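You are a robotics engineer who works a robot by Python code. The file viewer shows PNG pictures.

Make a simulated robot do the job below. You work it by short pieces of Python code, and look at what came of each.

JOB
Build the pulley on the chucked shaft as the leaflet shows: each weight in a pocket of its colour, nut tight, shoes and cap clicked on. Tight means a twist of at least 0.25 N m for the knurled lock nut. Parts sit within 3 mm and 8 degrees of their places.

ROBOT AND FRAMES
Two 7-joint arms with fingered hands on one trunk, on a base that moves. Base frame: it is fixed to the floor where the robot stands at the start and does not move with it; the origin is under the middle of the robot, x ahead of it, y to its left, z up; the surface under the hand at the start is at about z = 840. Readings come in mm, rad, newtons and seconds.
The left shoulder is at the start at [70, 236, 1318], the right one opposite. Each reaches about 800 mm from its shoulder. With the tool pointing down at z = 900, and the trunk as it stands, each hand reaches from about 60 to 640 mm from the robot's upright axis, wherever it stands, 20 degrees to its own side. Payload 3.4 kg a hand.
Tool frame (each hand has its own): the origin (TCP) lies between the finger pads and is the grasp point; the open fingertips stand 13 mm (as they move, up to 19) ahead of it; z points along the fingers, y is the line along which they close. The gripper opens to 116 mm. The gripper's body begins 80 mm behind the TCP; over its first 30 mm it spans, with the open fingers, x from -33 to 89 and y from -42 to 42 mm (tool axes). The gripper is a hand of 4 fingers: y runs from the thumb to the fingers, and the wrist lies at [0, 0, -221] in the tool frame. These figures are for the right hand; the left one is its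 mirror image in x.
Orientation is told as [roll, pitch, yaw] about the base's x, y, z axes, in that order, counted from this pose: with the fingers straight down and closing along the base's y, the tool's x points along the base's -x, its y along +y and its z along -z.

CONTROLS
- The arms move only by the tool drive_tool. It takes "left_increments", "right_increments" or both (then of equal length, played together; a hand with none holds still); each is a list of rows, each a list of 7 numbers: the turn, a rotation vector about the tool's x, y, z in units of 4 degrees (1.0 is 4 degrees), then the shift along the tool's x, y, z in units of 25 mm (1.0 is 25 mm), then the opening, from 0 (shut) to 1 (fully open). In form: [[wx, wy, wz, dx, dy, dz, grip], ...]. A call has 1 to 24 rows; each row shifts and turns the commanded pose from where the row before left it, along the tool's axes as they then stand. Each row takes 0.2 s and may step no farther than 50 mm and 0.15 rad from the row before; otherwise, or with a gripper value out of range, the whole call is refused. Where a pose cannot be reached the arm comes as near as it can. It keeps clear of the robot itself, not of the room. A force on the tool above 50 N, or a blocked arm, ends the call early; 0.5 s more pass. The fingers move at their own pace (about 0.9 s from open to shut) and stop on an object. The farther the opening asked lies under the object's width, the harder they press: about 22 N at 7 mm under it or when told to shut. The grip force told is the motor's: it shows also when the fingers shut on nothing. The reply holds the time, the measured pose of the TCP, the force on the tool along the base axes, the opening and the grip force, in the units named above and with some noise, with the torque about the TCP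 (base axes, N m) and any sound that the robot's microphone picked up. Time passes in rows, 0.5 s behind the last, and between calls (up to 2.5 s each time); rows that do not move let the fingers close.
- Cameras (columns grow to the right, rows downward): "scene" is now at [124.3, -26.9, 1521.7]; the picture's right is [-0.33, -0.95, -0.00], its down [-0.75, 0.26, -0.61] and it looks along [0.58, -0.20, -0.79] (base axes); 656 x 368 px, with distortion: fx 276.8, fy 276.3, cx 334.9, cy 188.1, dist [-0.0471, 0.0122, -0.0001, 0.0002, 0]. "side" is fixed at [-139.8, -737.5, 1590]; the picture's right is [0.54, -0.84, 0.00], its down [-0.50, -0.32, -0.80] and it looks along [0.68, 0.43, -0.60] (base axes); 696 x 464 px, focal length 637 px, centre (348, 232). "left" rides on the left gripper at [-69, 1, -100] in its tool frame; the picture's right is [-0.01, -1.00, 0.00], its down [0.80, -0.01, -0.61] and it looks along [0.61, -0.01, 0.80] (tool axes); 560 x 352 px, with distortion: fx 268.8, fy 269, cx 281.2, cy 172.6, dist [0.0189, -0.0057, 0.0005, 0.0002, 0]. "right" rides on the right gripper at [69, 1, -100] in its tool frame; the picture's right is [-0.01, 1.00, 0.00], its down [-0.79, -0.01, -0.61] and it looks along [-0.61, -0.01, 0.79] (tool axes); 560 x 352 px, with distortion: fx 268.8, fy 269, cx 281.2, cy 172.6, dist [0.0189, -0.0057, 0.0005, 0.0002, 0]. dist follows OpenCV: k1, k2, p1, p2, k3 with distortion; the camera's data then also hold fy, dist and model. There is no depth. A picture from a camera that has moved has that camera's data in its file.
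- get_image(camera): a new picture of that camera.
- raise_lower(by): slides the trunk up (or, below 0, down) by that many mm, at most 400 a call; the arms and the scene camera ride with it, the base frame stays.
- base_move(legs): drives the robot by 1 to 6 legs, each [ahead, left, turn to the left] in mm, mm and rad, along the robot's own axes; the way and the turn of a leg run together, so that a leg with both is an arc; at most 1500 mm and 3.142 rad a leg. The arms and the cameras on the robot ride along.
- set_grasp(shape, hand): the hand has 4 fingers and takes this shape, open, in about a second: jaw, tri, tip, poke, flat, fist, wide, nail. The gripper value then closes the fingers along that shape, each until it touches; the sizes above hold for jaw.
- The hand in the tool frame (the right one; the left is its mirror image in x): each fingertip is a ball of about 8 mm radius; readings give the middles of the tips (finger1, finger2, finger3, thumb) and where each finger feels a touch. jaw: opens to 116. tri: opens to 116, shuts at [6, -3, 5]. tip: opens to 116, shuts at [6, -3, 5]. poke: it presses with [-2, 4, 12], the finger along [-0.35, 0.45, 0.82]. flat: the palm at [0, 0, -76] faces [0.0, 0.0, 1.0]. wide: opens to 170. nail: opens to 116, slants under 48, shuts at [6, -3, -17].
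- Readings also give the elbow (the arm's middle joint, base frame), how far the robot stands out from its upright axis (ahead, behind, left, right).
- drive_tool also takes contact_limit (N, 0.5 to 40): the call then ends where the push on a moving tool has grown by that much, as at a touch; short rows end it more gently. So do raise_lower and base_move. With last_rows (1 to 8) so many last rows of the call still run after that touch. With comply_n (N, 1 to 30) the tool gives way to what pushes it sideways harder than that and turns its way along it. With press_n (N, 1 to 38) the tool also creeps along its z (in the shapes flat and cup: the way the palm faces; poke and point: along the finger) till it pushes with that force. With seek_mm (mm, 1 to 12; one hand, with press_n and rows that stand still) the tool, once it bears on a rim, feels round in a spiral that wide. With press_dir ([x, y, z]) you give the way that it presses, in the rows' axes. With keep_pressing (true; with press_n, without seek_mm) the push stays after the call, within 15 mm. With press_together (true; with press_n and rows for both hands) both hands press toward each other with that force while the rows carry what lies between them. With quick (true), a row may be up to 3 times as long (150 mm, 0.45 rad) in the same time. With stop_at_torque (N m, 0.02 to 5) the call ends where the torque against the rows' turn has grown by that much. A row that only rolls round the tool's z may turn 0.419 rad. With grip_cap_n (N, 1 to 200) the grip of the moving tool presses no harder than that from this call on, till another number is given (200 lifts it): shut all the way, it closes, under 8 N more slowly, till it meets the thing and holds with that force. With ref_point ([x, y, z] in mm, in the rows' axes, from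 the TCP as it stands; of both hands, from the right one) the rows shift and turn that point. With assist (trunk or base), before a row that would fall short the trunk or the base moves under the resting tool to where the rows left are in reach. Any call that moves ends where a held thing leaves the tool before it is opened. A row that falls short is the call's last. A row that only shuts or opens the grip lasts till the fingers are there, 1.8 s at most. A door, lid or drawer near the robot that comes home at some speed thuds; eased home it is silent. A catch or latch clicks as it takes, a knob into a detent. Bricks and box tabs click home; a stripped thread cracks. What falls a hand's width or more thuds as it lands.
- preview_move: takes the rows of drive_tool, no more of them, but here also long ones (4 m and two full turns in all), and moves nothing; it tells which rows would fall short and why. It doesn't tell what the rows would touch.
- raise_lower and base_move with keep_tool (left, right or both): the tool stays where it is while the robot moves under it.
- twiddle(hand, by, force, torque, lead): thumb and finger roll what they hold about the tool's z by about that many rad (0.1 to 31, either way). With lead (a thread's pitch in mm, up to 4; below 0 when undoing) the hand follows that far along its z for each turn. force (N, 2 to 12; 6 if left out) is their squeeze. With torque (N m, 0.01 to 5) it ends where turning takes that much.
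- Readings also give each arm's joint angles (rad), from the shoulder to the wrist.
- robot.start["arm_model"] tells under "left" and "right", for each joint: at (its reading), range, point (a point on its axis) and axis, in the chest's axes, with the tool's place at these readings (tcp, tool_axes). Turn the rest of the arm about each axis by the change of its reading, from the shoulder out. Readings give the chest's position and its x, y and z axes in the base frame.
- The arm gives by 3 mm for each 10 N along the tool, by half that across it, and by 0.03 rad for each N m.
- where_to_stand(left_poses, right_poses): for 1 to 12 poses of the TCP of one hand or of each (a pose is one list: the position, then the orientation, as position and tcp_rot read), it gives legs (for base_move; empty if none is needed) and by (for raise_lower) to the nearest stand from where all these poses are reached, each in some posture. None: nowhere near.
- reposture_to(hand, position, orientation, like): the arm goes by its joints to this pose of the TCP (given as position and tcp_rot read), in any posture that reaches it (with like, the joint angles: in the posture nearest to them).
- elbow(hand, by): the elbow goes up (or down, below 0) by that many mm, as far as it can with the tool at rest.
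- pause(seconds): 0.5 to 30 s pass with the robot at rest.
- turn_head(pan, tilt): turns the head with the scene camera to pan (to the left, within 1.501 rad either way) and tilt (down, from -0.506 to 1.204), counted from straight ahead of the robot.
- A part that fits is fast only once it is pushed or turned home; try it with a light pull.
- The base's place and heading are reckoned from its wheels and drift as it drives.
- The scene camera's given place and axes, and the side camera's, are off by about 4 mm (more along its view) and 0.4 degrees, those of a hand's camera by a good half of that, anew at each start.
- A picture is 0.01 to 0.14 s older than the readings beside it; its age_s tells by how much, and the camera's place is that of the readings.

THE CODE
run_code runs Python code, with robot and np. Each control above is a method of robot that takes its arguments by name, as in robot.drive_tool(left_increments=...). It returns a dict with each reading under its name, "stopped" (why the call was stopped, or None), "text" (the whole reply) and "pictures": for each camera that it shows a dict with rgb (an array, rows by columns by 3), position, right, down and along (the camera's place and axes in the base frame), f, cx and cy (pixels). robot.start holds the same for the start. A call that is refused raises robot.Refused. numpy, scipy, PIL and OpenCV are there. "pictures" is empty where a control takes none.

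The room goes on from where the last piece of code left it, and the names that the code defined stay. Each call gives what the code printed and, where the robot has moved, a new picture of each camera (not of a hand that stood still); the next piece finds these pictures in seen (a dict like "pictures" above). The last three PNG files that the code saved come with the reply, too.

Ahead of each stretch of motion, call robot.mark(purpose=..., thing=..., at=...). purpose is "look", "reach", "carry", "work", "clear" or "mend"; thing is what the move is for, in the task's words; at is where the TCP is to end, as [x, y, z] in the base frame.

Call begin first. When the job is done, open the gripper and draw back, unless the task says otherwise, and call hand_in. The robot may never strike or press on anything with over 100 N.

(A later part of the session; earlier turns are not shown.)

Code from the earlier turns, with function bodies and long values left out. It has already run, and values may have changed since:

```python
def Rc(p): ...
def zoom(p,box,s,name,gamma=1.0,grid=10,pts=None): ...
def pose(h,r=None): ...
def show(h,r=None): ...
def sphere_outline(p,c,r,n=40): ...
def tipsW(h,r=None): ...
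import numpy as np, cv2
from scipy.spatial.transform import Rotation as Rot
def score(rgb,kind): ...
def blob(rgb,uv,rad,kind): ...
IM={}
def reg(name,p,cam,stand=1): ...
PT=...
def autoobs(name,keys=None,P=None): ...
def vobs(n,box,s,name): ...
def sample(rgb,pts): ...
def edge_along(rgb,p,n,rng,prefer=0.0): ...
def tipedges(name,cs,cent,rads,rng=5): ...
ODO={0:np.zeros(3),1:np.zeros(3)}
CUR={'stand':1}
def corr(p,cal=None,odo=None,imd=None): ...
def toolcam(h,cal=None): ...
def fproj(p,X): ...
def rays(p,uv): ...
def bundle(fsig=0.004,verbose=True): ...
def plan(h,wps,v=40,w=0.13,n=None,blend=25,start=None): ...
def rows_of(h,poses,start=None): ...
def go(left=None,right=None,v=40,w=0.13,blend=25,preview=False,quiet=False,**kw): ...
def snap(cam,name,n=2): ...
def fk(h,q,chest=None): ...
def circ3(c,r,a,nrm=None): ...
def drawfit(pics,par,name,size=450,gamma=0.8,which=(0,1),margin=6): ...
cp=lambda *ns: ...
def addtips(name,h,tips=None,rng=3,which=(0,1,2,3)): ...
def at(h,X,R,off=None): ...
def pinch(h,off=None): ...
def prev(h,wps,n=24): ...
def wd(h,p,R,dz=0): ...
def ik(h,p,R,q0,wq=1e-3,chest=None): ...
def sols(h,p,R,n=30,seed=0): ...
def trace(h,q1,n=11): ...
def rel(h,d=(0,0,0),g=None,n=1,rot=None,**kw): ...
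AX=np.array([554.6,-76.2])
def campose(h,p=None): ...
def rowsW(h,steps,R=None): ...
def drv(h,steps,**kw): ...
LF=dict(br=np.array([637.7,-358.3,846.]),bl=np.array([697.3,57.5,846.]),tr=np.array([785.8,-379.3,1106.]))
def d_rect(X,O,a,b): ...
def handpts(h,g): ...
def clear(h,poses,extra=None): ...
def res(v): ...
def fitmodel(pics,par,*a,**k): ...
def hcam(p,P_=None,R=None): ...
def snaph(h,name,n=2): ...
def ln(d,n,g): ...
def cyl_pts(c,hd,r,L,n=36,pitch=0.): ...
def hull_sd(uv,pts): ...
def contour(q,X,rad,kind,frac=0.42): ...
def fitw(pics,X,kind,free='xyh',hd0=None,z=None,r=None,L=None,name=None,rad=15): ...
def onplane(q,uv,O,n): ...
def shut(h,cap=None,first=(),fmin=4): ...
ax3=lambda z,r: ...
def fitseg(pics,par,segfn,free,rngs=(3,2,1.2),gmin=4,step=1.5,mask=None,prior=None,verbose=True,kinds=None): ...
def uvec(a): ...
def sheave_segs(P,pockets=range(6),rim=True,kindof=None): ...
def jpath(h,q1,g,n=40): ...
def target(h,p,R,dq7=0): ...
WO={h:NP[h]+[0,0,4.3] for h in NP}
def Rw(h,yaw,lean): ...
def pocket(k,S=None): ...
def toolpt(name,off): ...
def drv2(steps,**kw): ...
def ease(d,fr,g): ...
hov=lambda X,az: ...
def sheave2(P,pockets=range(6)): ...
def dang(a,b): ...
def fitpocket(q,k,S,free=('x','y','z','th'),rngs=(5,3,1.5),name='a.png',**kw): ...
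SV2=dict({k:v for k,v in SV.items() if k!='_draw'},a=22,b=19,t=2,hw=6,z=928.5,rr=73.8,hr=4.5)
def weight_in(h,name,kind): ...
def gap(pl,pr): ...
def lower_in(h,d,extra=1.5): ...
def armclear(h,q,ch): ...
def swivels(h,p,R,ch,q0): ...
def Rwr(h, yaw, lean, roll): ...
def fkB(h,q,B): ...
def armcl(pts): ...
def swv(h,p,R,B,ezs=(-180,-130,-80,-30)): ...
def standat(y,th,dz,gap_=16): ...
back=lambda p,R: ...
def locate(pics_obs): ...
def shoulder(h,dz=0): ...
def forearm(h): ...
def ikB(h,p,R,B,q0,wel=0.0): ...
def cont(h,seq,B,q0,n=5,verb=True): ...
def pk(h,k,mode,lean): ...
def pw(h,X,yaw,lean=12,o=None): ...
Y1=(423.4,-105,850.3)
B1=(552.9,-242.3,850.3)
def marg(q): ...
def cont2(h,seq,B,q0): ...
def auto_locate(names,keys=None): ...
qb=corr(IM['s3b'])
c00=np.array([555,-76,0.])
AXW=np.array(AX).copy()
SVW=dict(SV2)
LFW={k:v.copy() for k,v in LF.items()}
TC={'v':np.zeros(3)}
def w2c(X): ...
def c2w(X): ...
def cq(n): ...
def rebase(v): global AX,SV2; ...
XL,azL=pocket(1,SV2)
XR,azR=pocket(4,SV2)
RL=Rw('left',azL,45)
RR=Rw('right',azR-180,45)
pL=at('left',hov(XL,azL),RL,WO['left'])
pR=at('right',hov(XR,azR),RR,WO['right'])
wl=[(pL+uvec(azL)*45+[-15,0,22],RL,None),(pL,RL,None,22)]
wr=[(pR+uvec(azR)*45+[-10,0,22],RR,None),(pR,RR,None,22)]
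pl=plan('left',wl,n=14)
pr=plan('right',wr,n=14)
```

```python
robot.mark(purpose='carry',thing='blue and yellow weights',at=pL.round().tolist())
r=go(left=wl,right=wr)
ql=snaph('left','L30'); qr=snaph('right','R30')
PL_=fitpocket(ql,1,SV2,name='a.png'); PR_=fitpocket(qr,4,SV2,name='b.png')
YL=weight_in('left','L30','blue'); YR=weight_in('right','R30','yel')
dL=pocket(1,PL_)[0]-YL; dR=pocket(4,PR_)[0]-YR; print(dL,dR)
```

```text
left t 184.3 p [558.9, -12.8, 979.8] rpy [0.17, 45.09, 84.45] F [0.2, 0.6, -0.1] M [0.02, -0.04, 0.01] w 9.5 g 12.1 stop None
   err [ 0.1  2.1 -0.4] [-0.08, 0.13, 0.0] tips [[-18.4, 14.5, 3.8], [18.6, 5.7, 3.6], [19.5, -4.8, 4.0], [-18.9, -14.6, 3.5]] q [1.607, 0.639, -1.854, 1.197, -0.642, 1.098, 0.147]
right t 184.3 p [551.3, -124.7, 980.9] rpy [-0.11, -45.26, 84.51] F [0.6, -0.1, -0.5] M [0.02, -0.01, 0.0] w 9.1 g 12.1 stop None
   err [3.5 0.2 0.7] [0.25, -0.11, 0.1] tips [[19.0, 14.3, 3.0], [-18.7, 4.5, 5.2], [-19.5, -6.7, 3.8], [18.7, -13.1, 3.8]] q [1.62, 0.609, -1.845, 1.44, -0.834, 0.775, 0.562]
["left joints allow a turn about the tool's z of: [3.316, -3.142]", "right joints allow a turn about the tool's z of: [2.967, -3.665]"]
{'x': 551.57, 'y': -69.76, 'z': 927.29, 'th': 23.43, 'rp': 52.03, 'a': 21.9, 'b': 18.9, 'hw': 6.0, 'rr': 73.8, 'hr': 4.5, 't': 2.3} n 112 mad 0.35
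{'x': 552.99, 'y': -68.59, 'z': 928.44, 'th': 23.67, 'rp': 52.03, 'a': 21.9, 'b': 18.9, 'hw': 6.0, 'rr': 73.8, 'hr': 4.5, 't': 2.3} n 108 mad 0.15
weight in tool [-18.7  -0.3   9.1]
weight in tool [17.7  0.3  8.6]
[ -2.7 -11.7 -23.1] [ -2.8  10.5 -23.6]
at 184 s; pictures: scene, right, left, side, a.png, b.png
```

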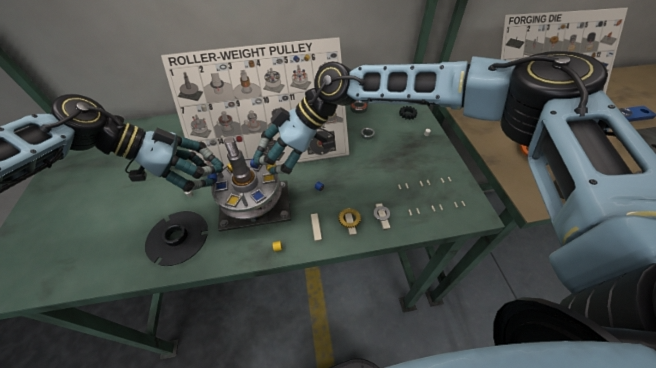

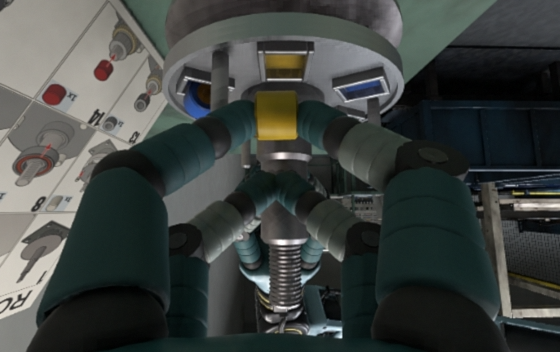

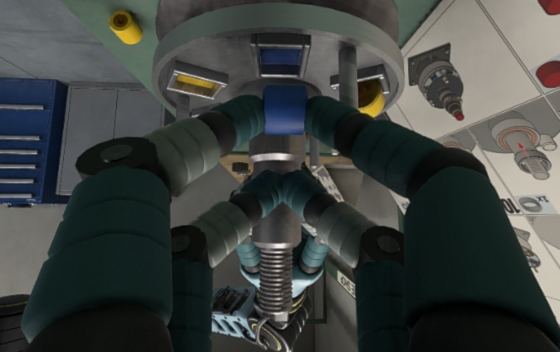

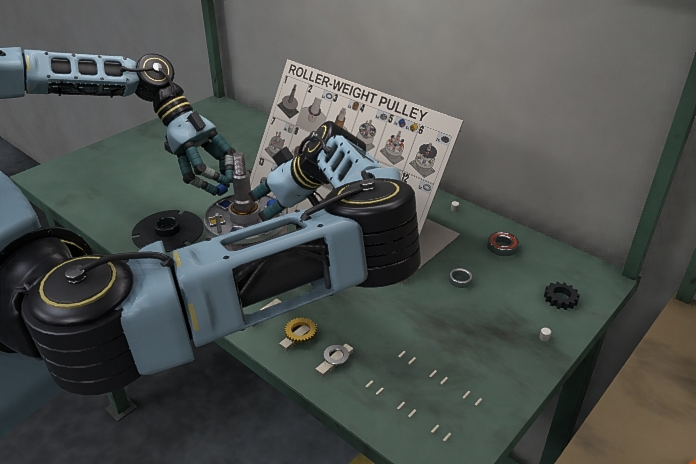

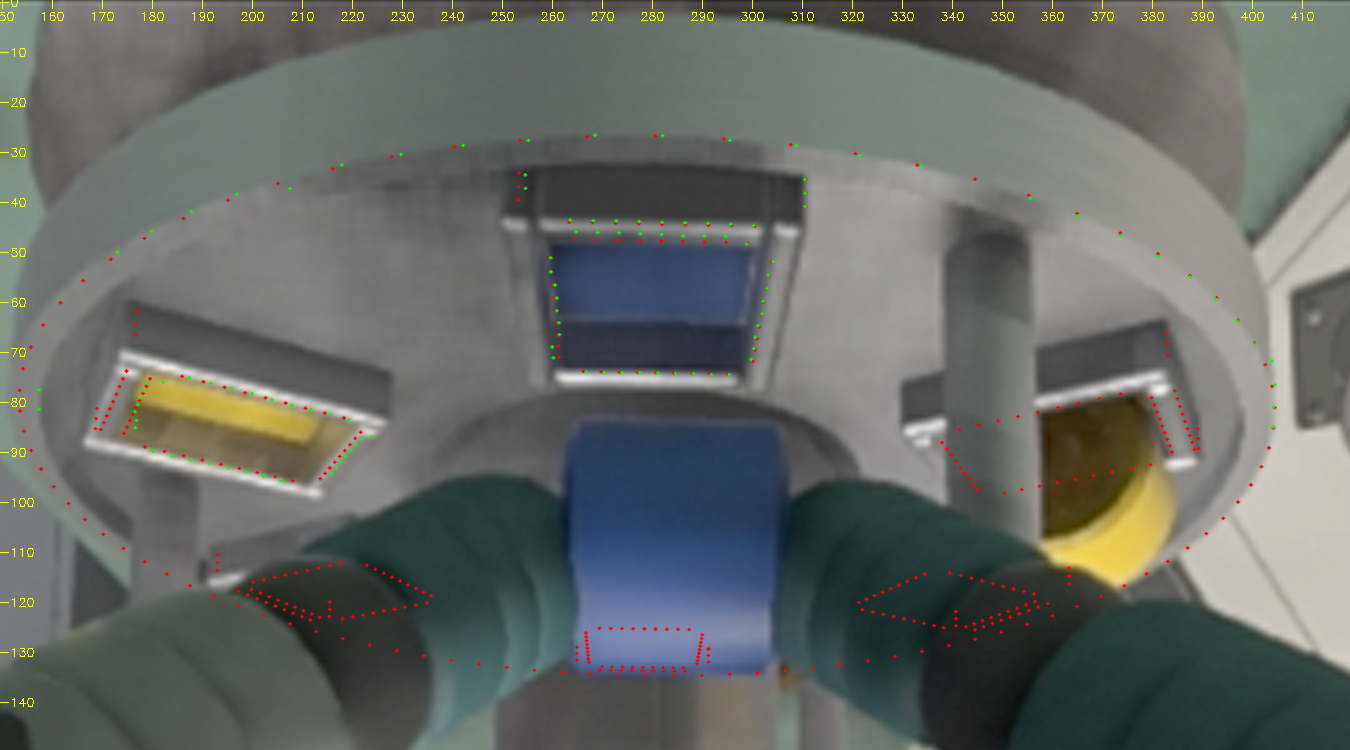

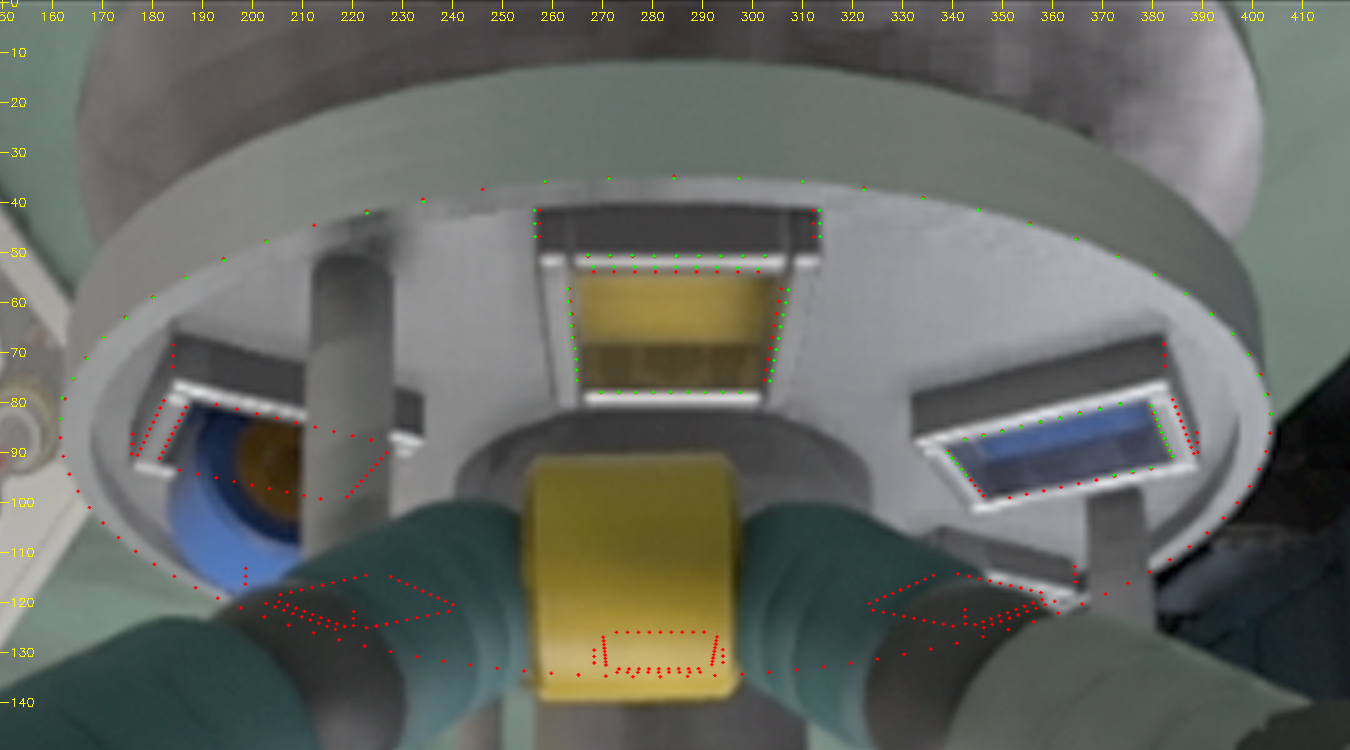

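```python
ql=snaph('left','L31',3)
PL_=fitpocket(ql,1,dict(PL_,x=PL_['x']-0.7,th=PL_['th']+0.0),rngs=(2,1.2),name='a.png')
YL=weight_in('left','L31','blue'); dL=pocket(1,PL_)[0]-YL; print(dL)
```

```text
{'x': 550.98, 'y': -68.65, 'z': 927.91, 'th': 22.9, 'rp': 52.03, 'a': 21.9, 'b': 18.9, 'hw': 6.0, 'rr': 73.8, 'hr': 4.5, 't': 2.3} n 117 mad 0.24
weight in tool [-18.7  -0.3   9.1]
[ -2.8 -10.7 -22.5]
at 184 s; pictures: a.png
```

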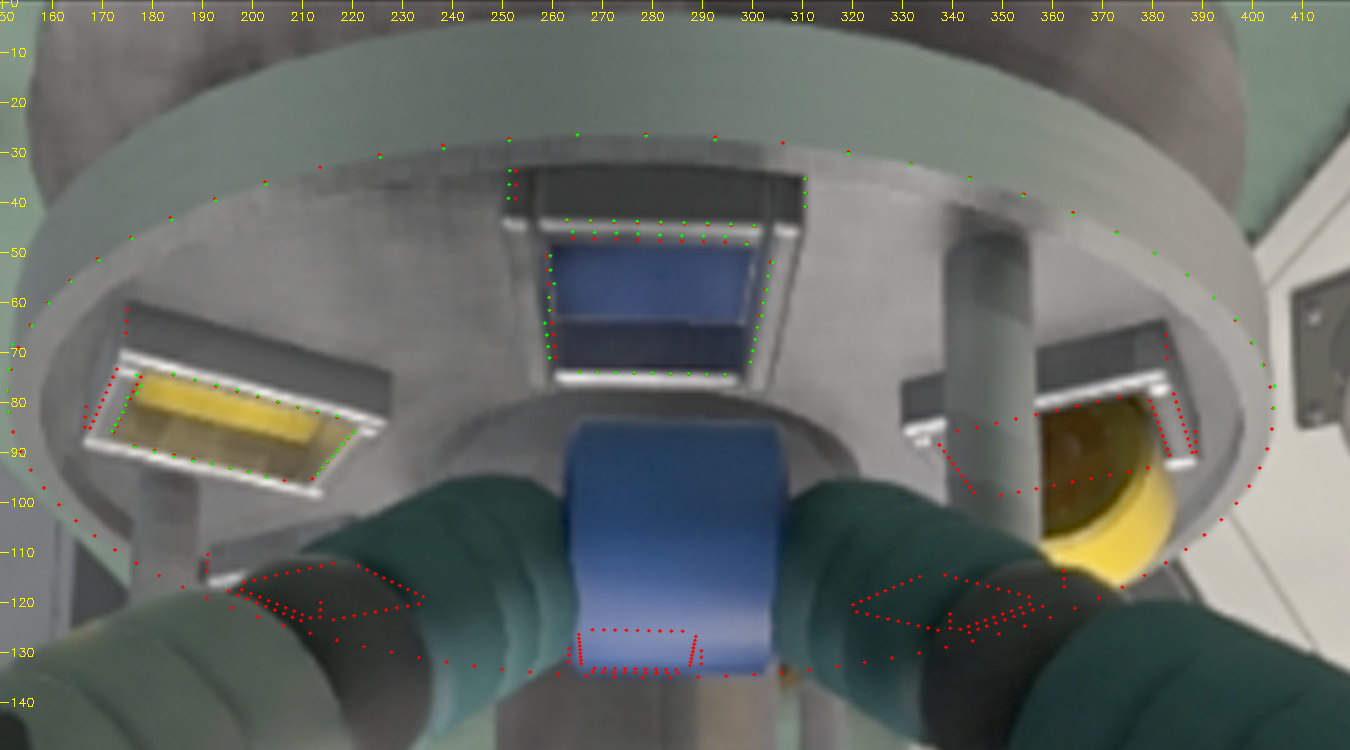

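```python
robot.mark(purpose='carry',thing='blue weight',at=(pose('left')[0]+dL).round().tolist())
p0=pose('left')[0]; r=lower_in('left',np.array([-2.9,-11.0,-22.6])); print(pose('left')[0]-p0)
ql=snaph('left','L32'); zoom(ql,(150,20,420,170),5,'a.png',0.7);
```

```text
left t 187.0 p [556.9, -24.0, 957.9] rpy [0.34, 45.03, 84.51] F [-0.7, 0.0, 0.7] M [0.04, 0.02, 0.01] w 9.5 g 12.2 stop stopped in row 9 (left hand): the force on the tool changed by as much as was asked; the commanded pose now lies on the row's line, as far along as the tool got
   tips [[-18.4, 14.5, 3.8], [18.6, 5.7, 3.6], [19.5, -4.8, 4.0], [-18.2, -14.2, 4.7]] [] [[-18.9, 8.9, 3.6], None, None, [-18.8, -8.9, 3.5]]
[ -2.  -11.2 -21.9]
at 187 s; pictures: scene, left, side, a.png
```

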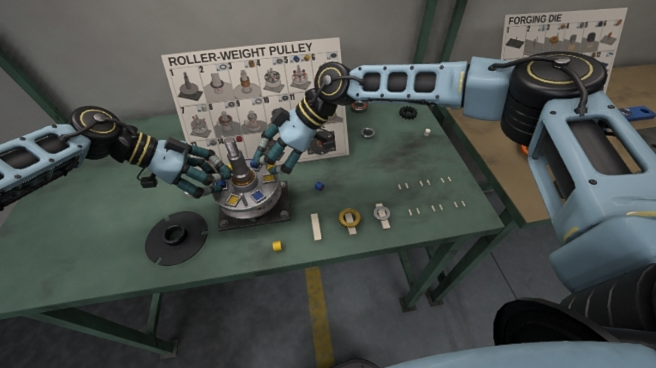

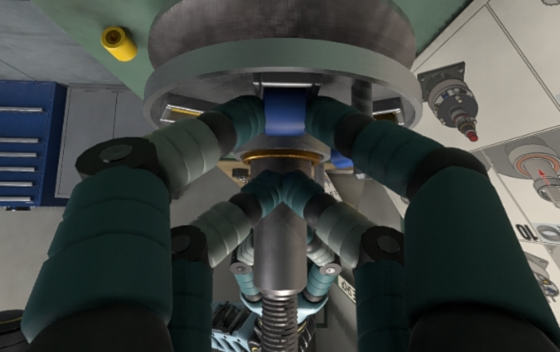

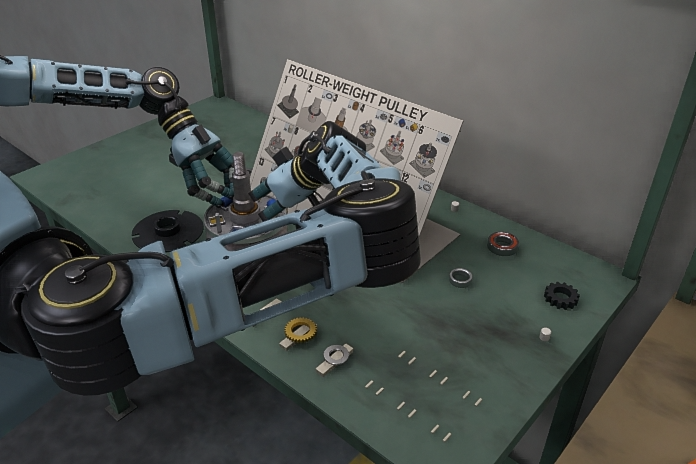

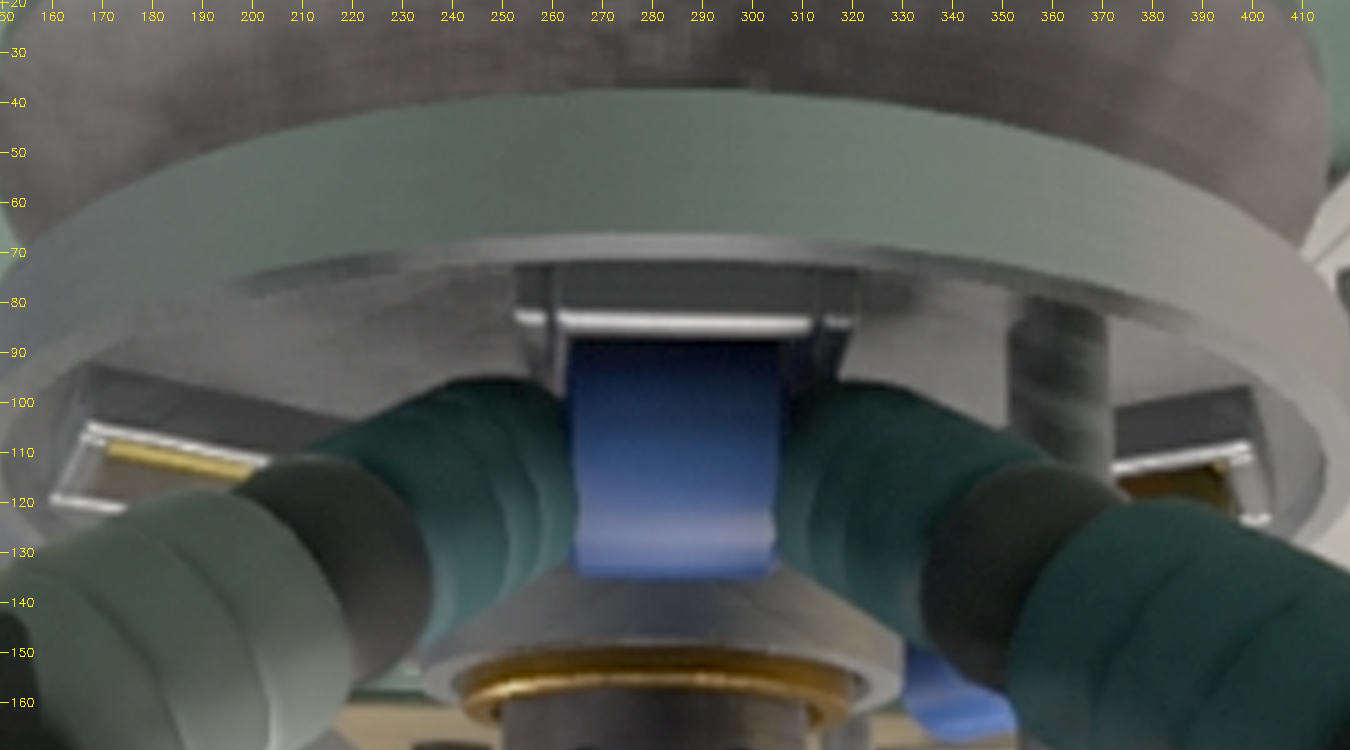

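```python
qr=snaph('right','R31',3); PR_=fitpocket(qr,4,PR_,name='b.png',rngs=(3,1.5,1.2)); YR=weight_in('right','R31','yel'); dR=pocket(4,PR_)[0]-YR; print(dR)
assert np.linalg.norm(dR-[-2.8,10.5,-23.6])<4
robot.mark(purpose='carry',thing='yellow weight',at=(pose('right')[0]+dR).round().tolist())
p0=pose('right')[0]; r=lower_in('right',dR); print(pose('right')[0]-p0)
qr=snaph('right','R32'); zoom(qr,(150,20,420,170),5,'a.png',0.7);
```

```text
{'x': 552.89, 'y': -68.45, 'z': 928.49, 'th': 23.54, 'rp': 52.03, 'a': 21.9, 'b': 18.9, 'hw': 6.0, 'rr': 73.8, 'hr': 4.5, 't': 2.3} n 107 mad 0.20
weight in tool [17.7  0.3  8.6]
[ -2.9  10.6 -23.5]
right t 189.8 p [547.6, -114.2, 957.9] rpy [-0.11, -45.26, 84.51] F [0.7, 0.3, 1.7] M [0.01, 0.05, -0.04] w 8.4 g 12.2 stop stopped in row 9 (right hand): the force on the tool changed by as much as was asked; the commanded pose now lies on the row's line, as far along as the tool got
   tips [[19.0, 14.3, 3.0], [-18.7, 4.5, 5.2], [-19.5, -6.7, 3.8], [19.1, -13.3, 4.0]] [] [[18.9, 8.6, 3.8], None, None, [18.6, -9.5, 4.5]]
[ -3.6  10.4 -22.9]
at 190 s; pictures: scene, right, side, b.png, a.png
```

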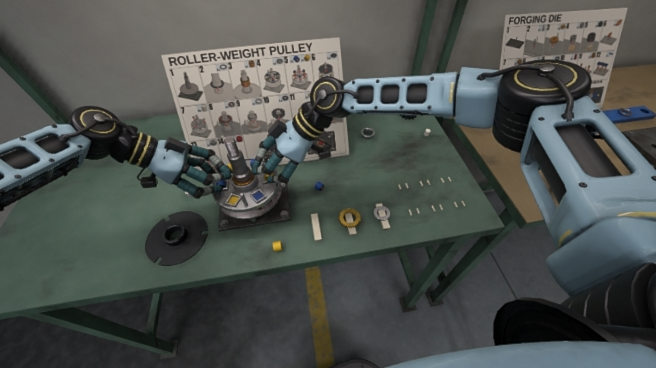

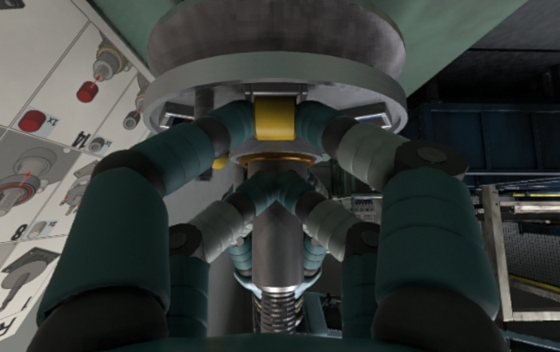

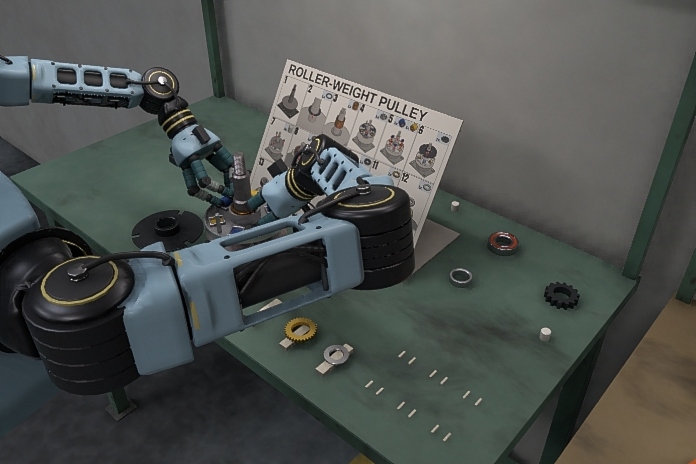

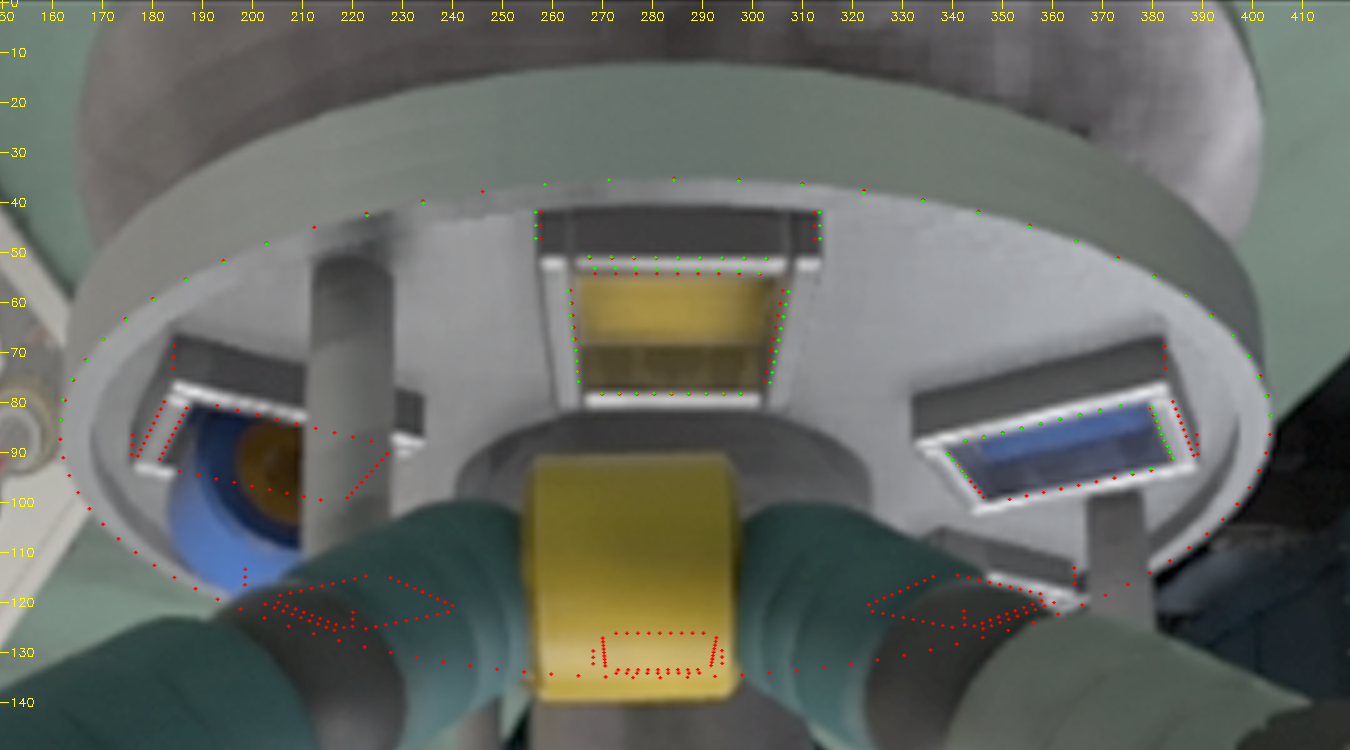

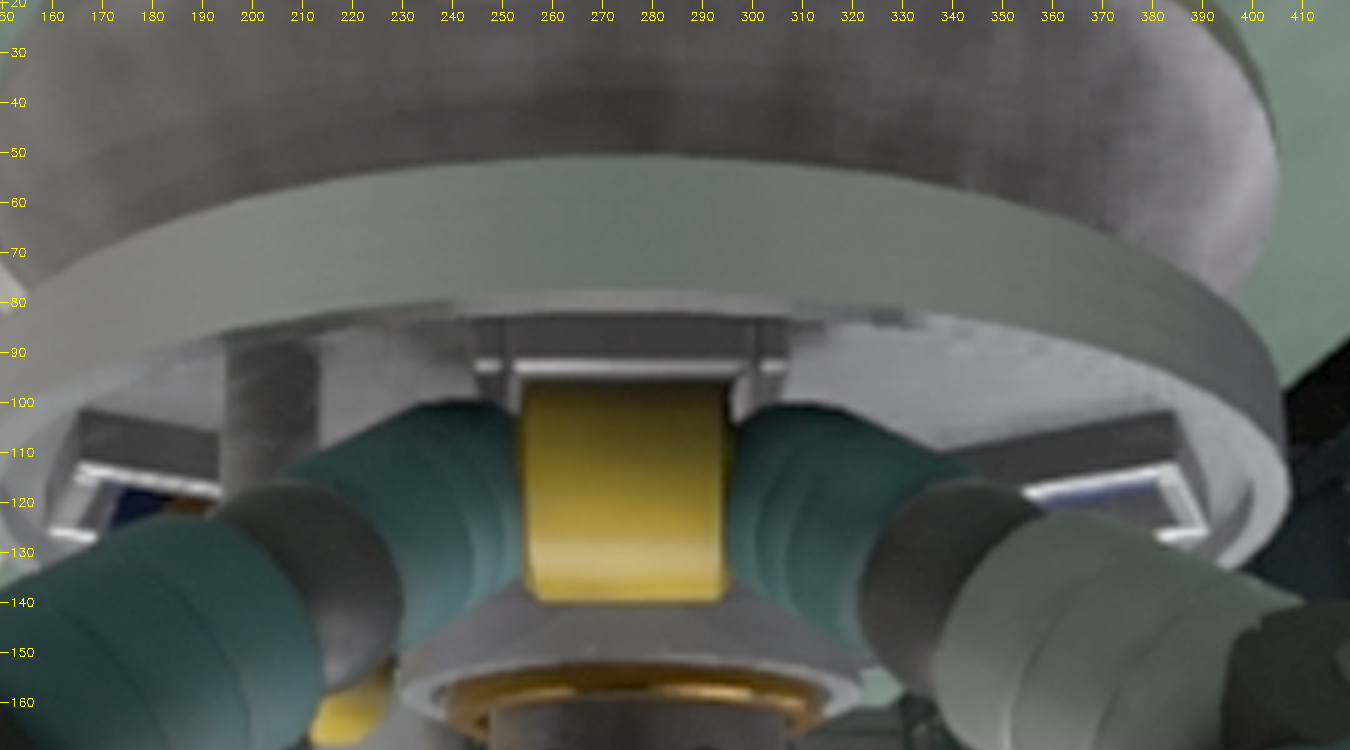

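```python
robot.mark(purpose='clear',thing='blue and yellow weights',at=(pose('left')[0]-pose('left')[1][:,2]*14).round().tolist())
zl=pose('left')[1][:,2]; zr=pose('right')[1][:,2]
r=drv2({'left':[((0,0,0),0.165)]+ease(-zl*14,[1,2],0.165),'right':[((0,0,0),0.165)]+ease(-zr*14,[1,2],0.165)})
Y1c=w2c(Y1); B1c=w2c(B1); print(Y1c,B1c)
RLp=Rw('left',174.3,15); RRp=Rw('right',123.3,14)
pLp=at('left',Y1c+[0,0,42],RLp,WO['left']); pRp=at('right',B1c+[0,0,42],RRp,WO['right'])
wl=[(pose('left')[0]-zl*42,None,0.165),((440,-10,1000),Rw('left',140,28),0.27),(pLp+[-12,8,50],RLp,0.27),(pLp,RLp,0.27,25)]
wr=[(pose('right')[0]-zr*42,None,0.165),(pRp+[0,8,70],Rw('right',115,20),0.27),(pRp,RRp,0.27,25)]
N=len(plan('left',wl)); pl=plan('left',wl,n=N);pr=plan('right',wr,n=N); clear('left',pl[2:]); clear('right',pr[2:]); print(N,gap(pl,pr),pLp,pRp)
go(left=wl,right=wr,preview=True);
```

```text
left t 191.6 p [559.1, -13.6, 969.0] rpy [0.23, 45.03, 84.57] F [0.4, 0.6, 0.1] M [0.03, 0.0, -0.03] w 18.2 g 0.1 stop None
   tips [[-19.2, 18.1, 4.5], [19.3, 16.2, 4.8], [19.3, -16.8, 5.4], [-18.0, -16.9, 5.8]] None
right t 191.6 p [546.6, -125.5, 968.0] rpy [-0.11, -45.26, 84.51] F [-0.7, 0.4, 0.9] M [-0.02, -0.01, -0.01] w 18.5 g 0.1 stop None
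   tips [[19.4, 16.1, 4.1], [-19.6, 17.0, 5.7], [-18.6, -16.9, 5.5], [19.0, -17.0, 3.9]] None
[421.4 -99.5 850.3] [ 551.7 -236.   850.3]
left clear {'leaf': 167, 'shaft': 43, 'table': 48, 'disc': 11, 'wall': 417} wrist dist 306 471
right clear {'leaf': 84, 'shaft': 45, 'table': 48, 'disc': 12, 'wall': 337} wrist dist 469 516
18 84.46832771278919 [ 437.  -101.   905.9] [ 542.9 -222.7  905.7]
18 rows; every row is in reach
left fingertips at the last pose, as now bent (base frame): [[417.0, -118.0, 896.0], [453.0, -121.0, 906.0], [457.0, -87.0, 906.0], [421.0, -83.0, 896.0]]
right fingertips at the last pose, as now bent (base frame): [[538.0, -245.0, 897.0], [517.0, -215.0, 905.0], [545.0, -196.0, 905.0], [566.0, -227.0, 897.0]]
at 192 s; pictures: scene, right, left, side
```

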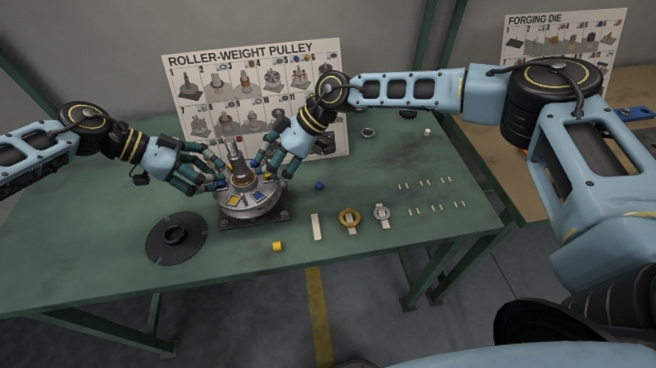

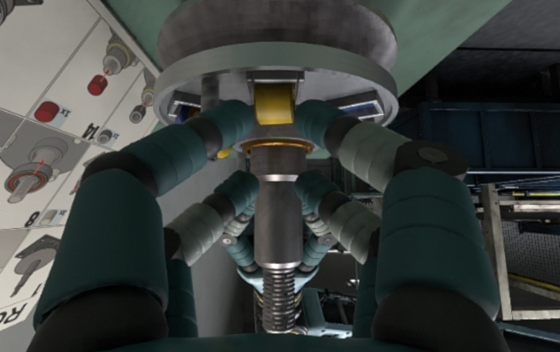

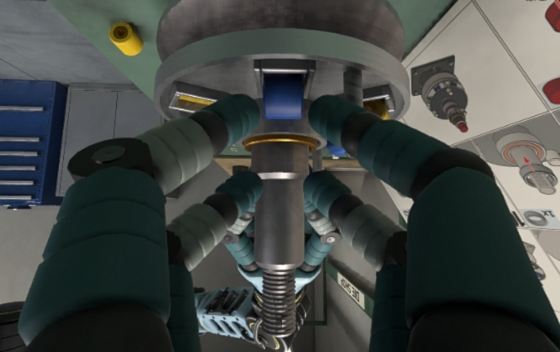

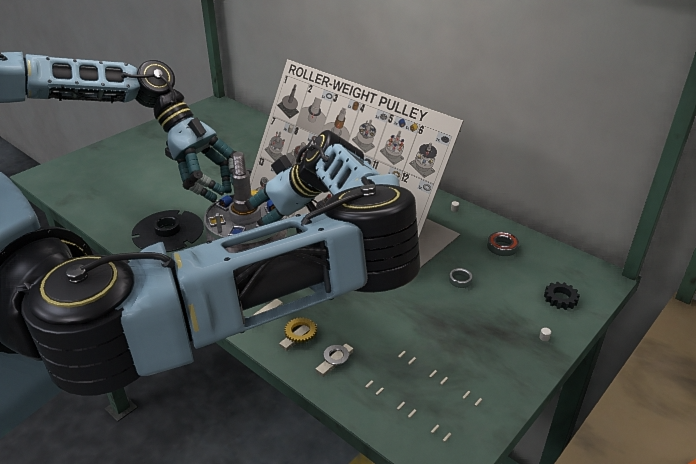

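```python
robot.mark(purpose='reach',thing='last yellow and blue weights',at=pLp.round().tolist())
r=go(left=wl,right=wr)
ql=snaph('left','L33'); qr=snaph('right','R33')
fl=fitw([ql],Y1c,'yel',hd0=84,z=850.3,name='a.png'); fr=fitw([qr],B1c,'blue',hd0=33,z=850.3,name='b.png')
print(toolpt('L33',WO['left']),toolpt('R33',WO['right']))
```

```text
left t 195.9 p [433.3, -102.3, 905.3] rpy [0.06, 14.84, 174.47] F [-0.2, -0.3, 0.3] M [0.02, 0.01, -0.01] w 29.6 g 0.1 stop None
   err [-3.7 -1.3 -0.6] [-0.04, 0.17, 0.15] tips [[-18.8, 23.2, 5.8], [18.5, 24.3, 4.6], [19.5, -23.2, 5.1], [-18.0, -23.1, 4.8]] q [1.349, 0.377, -1.613, 1.871, -2.065, 1.473, 2.997]
right t 195.9 p [542.0, -220.4, 906.6] rpy [0.23, -14.27, 123.07] F [-0.1, 0.7, -0.4] M [0.02, -0.01, 0.02] w 29.3 g 0.1 stop None
   err [-0.9  2.3  0.9] [0.1, 0.33, -0.17] tips [[18.6, 23.9, 5.5], [-18.6, 24.1, 4.7], [-19.4, -24.8, 4.6], [19.9, -23.4, 5.0]] q [1.644, 0.421, -1.979, 1.168, -1.093, 1.232, 0.037]
["left joints allow a turn about the tool's z of: [6.109, -0.524]", "right joints allow a turn about the tool's z of: [3.142, -2.967]"]
{'x': 419.6, 'y': -100.2, 'z': 850.3, 'h': 84.8, 'r': 10.2, 'L': 17.2, 'p': 0.0} mad 0.29
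{'x': 549.6, 'y': -236.5, 'z': 850.3, 'h': 34.4, 'r': 10.2, 'L': 17.2, 'p': 0.0} mad 0.22
[ 418.1 -101.8  892.8] [ 550.2 -233.7  893.1]
at 196 s; pictures: scene, right, left, side, a.png, b.png
```

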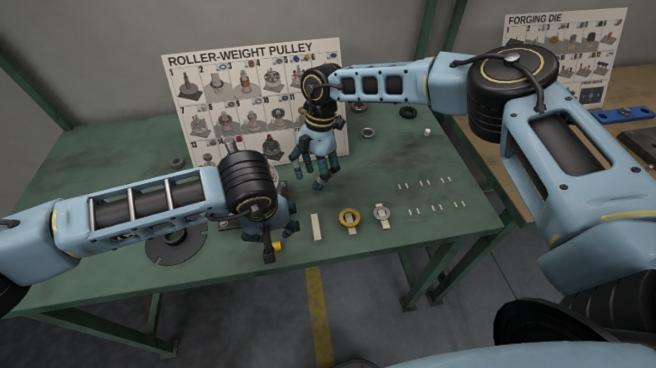

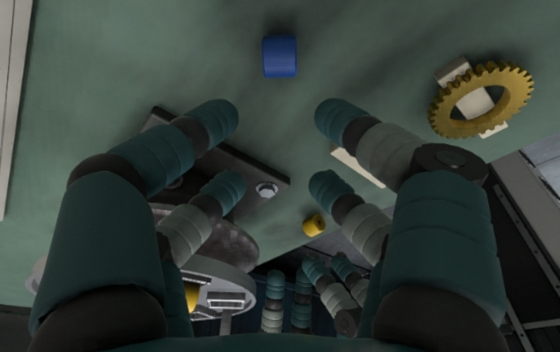

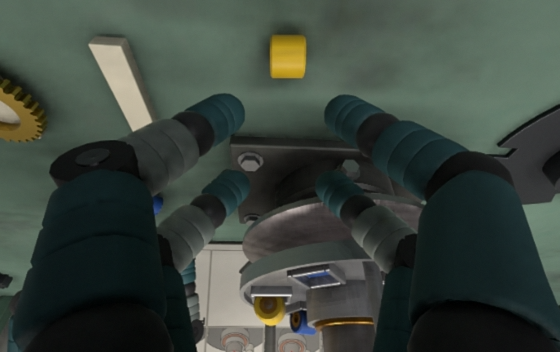

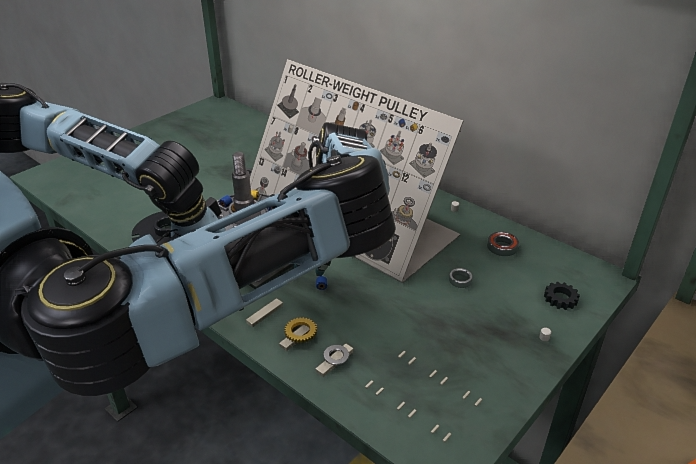

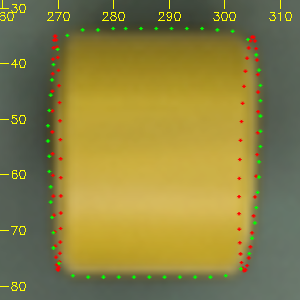

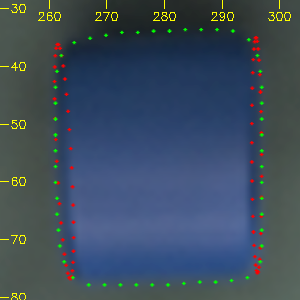

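```python
dl=np.array([fl['x'],fl['y'],850.3])-toolpt('L33',WO['left']); dr=np.array([fr['x'],fr['y'],850.3])-toolpt('R33',WO['right'])
def desc(d,g):
    dxy=np.r_[d[:2],0]; return [(dxy*0.6+[0,0,d[2]*0.35],g),(dxy*0.4+[0,0,d[2]*0.35],g),((0,0,d[2]*0.2),g),((0,0,d[2]*0.1),g)]
print(robot.preview_move(left_increments=rowsW('left',desc(dl,0.27)),right_increments=rowsW('right',desc(dr,0.27)))['text'].split('\n')[0])
robot.mark(purpose='reach',thing='last yellow and blue weights',at=(pose('left')[0]+dl).round().tolist())
r=drv2({'left':desc(dl,0.27),'right':desc(dr,0.27)})
ql=snaph('left','L34'); qr=snaph('right','R34')
weight_in('left','L34','yel'); weight_in('right','R34','blue'); print(toolpt('L34',WO['left']),toolpt('R34',WO['right']))
```

```text
every row is in reach
left t 197.1 p [435.0, -100.7, 864.5] rpy [0.06, 14.84, 174.47] F [0.6, -0.1, 0.1] M [0.01, -0.01, -0.01] w 29.6 g 0.0 stop None
   tips [[-18.8, 23.2, 5.8], [18.5, 24.3, 4.6], [19.5, -23.2, 5.1], [-18.0, -23.1, 4.8]] None
right t 197.1 p [542.3, -224.5, 863.5] rpy [0.0, -13.92, 123.3] F [-0.3, -0.5, -0.4] M [-0.03, -0.03, -0.02] w 29.3 g 0.0 stop None
   tips [[18.6, 23.9, 5.5], [-18.6, 24.1, 4.7], [-19.4, -24.8, 4.6], [19.9, -23.4, 5.0]] None
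weight in tool [-19.5   0.3   9.5]
weight in tool [18.4  0.1  8.9]
[419.8 -99.8 850.8] [ 551.8 -237.1  850.1]
at 197 s; pictures: scene, right, left, side
```

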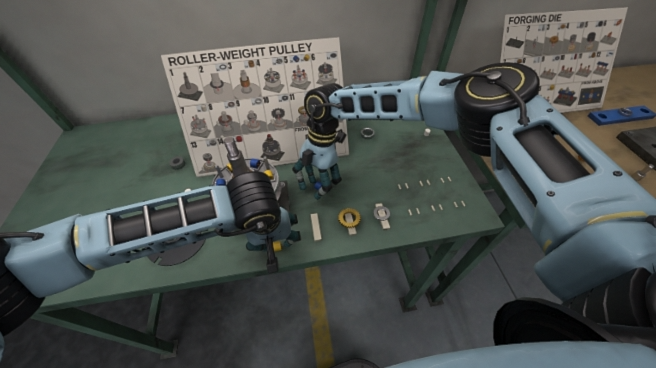

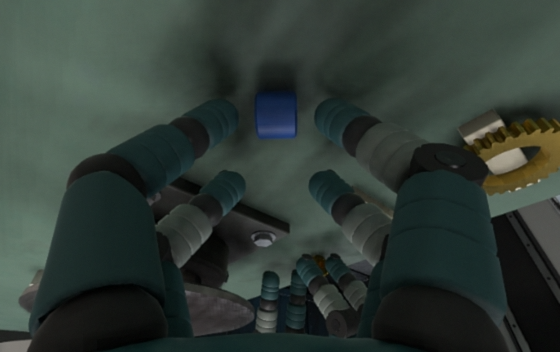

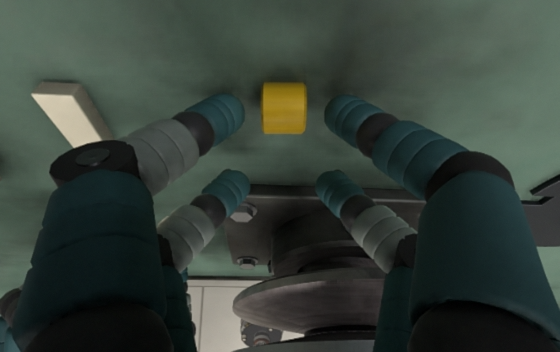

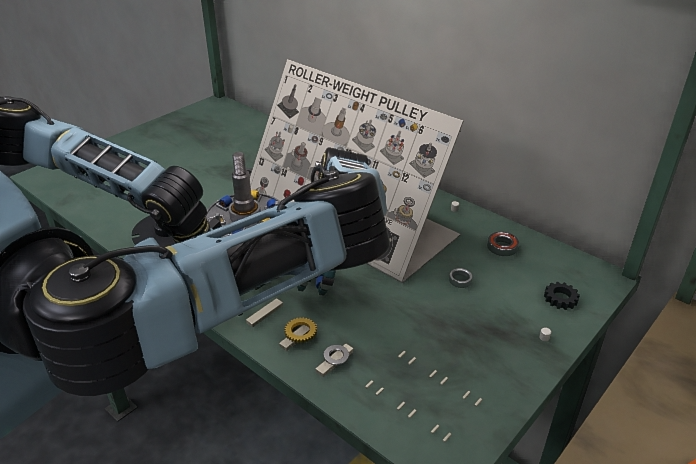

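```python
r=drv2({h:[((0,0,0),0.18),((0,0,0),0.0)] for h in('left','right')},grip_cap_n=12)
for i in range(4):
    if min(r['left_grasp_force'],r['right_grasp_force'])>=9: break
    r=drv2({h:[((0,0,0),0.0)]*3 for h in('left','right')})
SV3=dict(SV2,x=552.3,y=-69.2,z=928.3,th=23.3)
XL,azL=pocket(2,SV3); XR,azR=pocket(3,SV3)
RL=Rw('left',azL,45); RR=Rw('right',azR-180,45)
pL=at('left',hov(XL,azL),RL,WO['left']); pR=at('right',hov(XR,azR),RR,WO['right'])
wl=[(pose('left')[0]+[-6,4,45],None,None),(pL+uvec(azL+15)*55+[0,0,6],Rw('left',azL+10,38),None),(pL,RL,None,22)]
wr=[(pose('right')[0]+[0,0,50],None,None),(np.r_[AX,0]+uvec(235)*135+[0,0,985],Rw('right',60,35),None),(pR+uvec(azR)*35+[0,0,12],RR,None),(pR,RR,None,22)]
N=len(plan('right',wr)); pl=plan('left',wl,n=N);pr=plan('right',wr,n=N); clear('left',pl[:-3]); clear('right',pr[:-3]); print(N,gap(pl,pr),pL,pR)
go(left=wl,right=wr,preview=True);
```

```text
left t 199.9 p [435.1, -100.6, 864.5] rpy [0.06, 14.84, 174.47] F [0.2, -0.1, -0.1] M [0.02, 0.01, 0.01] w 10.3 g 12.1 stop None
   tips [[-19.5, 12.9, 4.0], [19.0, 5.2, 3.9], [18.7, -6.1, 3.7], [-17.3, -15.6, 4.0]] [[-19.3, 7.2, 5.0], None, None, [-19.0, -8.9, 3.7]]
right t 199.9 p [542.4, -225.6, 863.0] rpy [0.0, -13.92, 123.3] F [0.4, 0.8, -0.2] M [-0.02, 0.0, 0.0] w 11.9 g 11.9 stop None
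   tips [[19.0, 12.9, 2.6], [-18.9, 6.2, 4.3], [-18.8, -5.2, 3.5], [18.7, -15.2, 3.1]] [[19.0, 6.7, 3.2], None, None, [19.0, -9.9, 3.0]]
left clear {'leaf': 207, 'shaft': 37, 'table': 16, 'disc': 4, 'wall': 486} wrist dist 290 399
right clear {'leaf': 73, 'shaft': 49, 'table': 25, 'disc': 16, 'wall': 342} wrist dist 313 519
19 -9.351548629340984 [508.  -36.2 980. ] [501.6 -91.1 980. ]
19 rows; every row is in reach
left fingertips at the last pose, as now bent (base frame): [[494.0, -40.0, 963.0], [520.0, -50.0, 989.0], [526.0, -41.0, 990.0], [511.0, -18.0, 963.0]]
right fingertips at the last pose, as now bent (base frame): [[485.0, -83.0, 964.0], [513.0, -78.0, 990.0], [518.0, -88.0, 990.0], [496.0, -109.0, 964.0]]
at 200 s; pictures: scene, right, left, side
```

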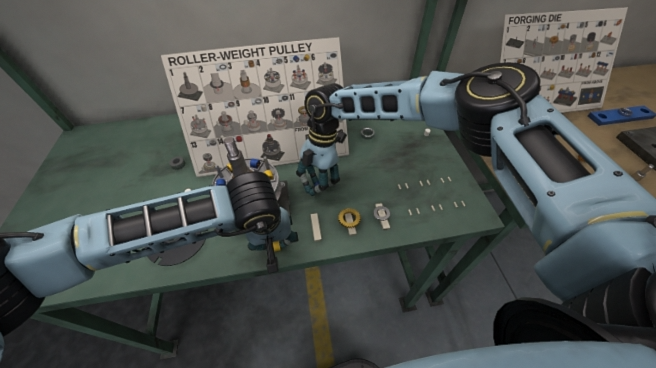

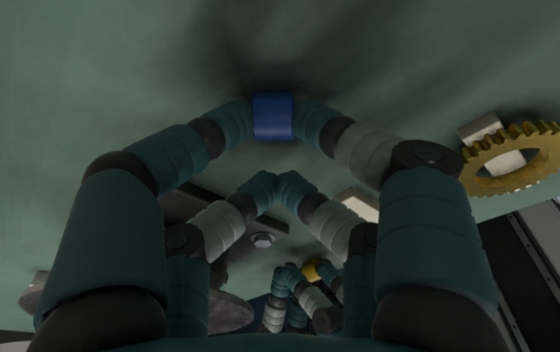

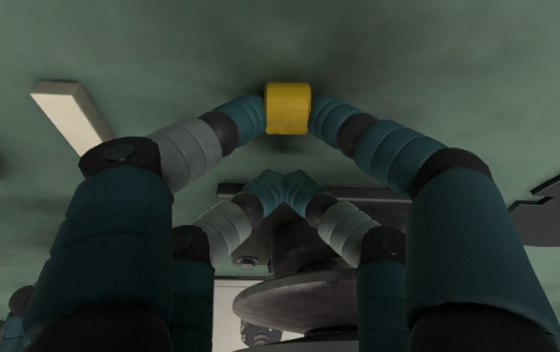

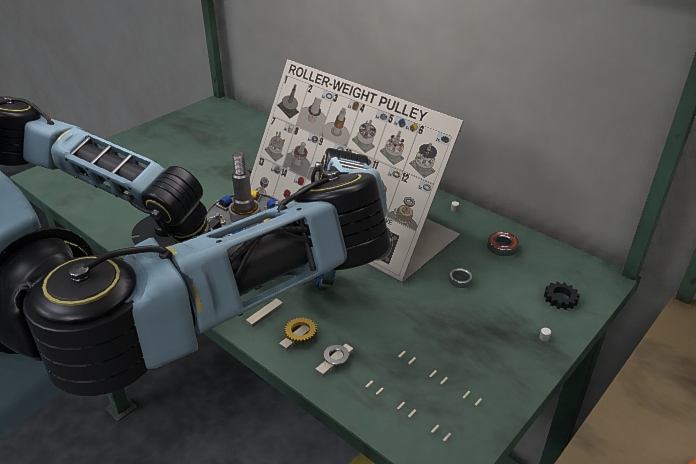

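```python
wl=[(pose('left')[0]+[-10,6,60],None,None),(pL+uvec(azL+8)*58+[0,0,12],Rw('left',azL+6,40),None),(pL,RL,None,22)]
wr=[(pose('right')[0]+[0,0,50],None,None),(np.r_[AX,0]+uvec(243)*140+[0,0,985],Rw('right',66,34),None)]
N=len(plan('left',wl)); pl=plan('left',wl,n=N);pr=plan('right',wr,n=N); clear('left',pl[:-4]); clear('right',pr); g_=gap(pl,pr); print(N,g_)
r=go(left=wl,right=wr,preview=True)
assert g_>25 and r['text'].startswith('every')
robot.mark(purpose='carry',thing='last yellow weight',at=pL.round().tolist())
r=go(left=wl,right=wr)
ql=snaph('left','L35',3); PL_=fitpocket(ql,2,SV3,name='a.png'); YL=weight_in('left','L35','yel'); dL=pocket(2,PL_)[0]-YL; print(dL)
```

```text
left clear {'leaf': 211, 'shaft': 67, 'table': 25, 'disc': 9, 'wall': 518} wrist dist 284 395
right clear {'leaf': 73, 'shaft': 97, 'table': 25, 'disc': 39, 'wall': 342} wrist dist 373 519
11 104.58572091825867
11 rows; every row is in reach
left fingertips at the last pose, as now bent (base frame): [[494.0, -40.0, 963.0], [520.0, -50.0, 990.0], [526.0, -41.0, 990.0], [511.0, -18.0, 963.0]]
right fingertips at the last pose, as now bent (base frame): [[470.0, -201.0, 972.0], [490.0, -175.0, 992.0], [500.0, -179.0, 992.0], [496.0, -213.0, 972.0]]
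left t 202.6 p [509.9, -37.4, 979.7] rpy [-0.11, 44.98, 143.07] F [-0.5, 0.4, 0.4] M [-0.01, -0.01, 0.01] w 10.1 g 11.8 stop None
   err [ 1.9 -1.2 -0.3] [0.08, -0.03, -0.15] tips [[-19.5, 12.9, 4.0], [19.0, 5.2, 3.9], [18.7, -6.1, 3.7], [-17.3, -15.6, 4.0]] q [1.386, 0.925, -1.604, 2.133, -2.299, 0.853, 2.368]
right t 202.6 p [487.7, -194.0, 983.8] rpy [0.23, -34.09, 65.95] F [0.6, -0.4, 0.2] M [0.01, 0.03, 0.0] w 11.1 g 11.7 stop None
   err [-1.1  0.6 -1.2] [0.16, 0.14, 0.08] tips [[19.0, 12.9, 2.6], [-18.9, 6.2, 4.3], [-18.8, -5.2, 3.5], [18.7, -15.2, 3.1]] q [1.93, 0.869, -2.105, 1.953, -1.307, 0.668, 1.337]
["left joints allow a turn about the tool's z of: [6.283, -1.745]", "right joints allow a turn about the tool's z of: [1.92, -4.363]"]
{'x': 553.3, 'y': -70.17, 'z': 928.64, 'th': 24.28, 'rp': 52.03, 'a': 21.9, 'b': 18.9, 'hw': 6.0, 'rr': 73.8, 'hr': 4.5, 't': 2.3} n 112 mad 0.27
weight in tool [-18.9  -1.1   9.1]
[  5.8  -7.5 -21.4]
at 203 s; pictures: scene, right, left, side, a.png
```

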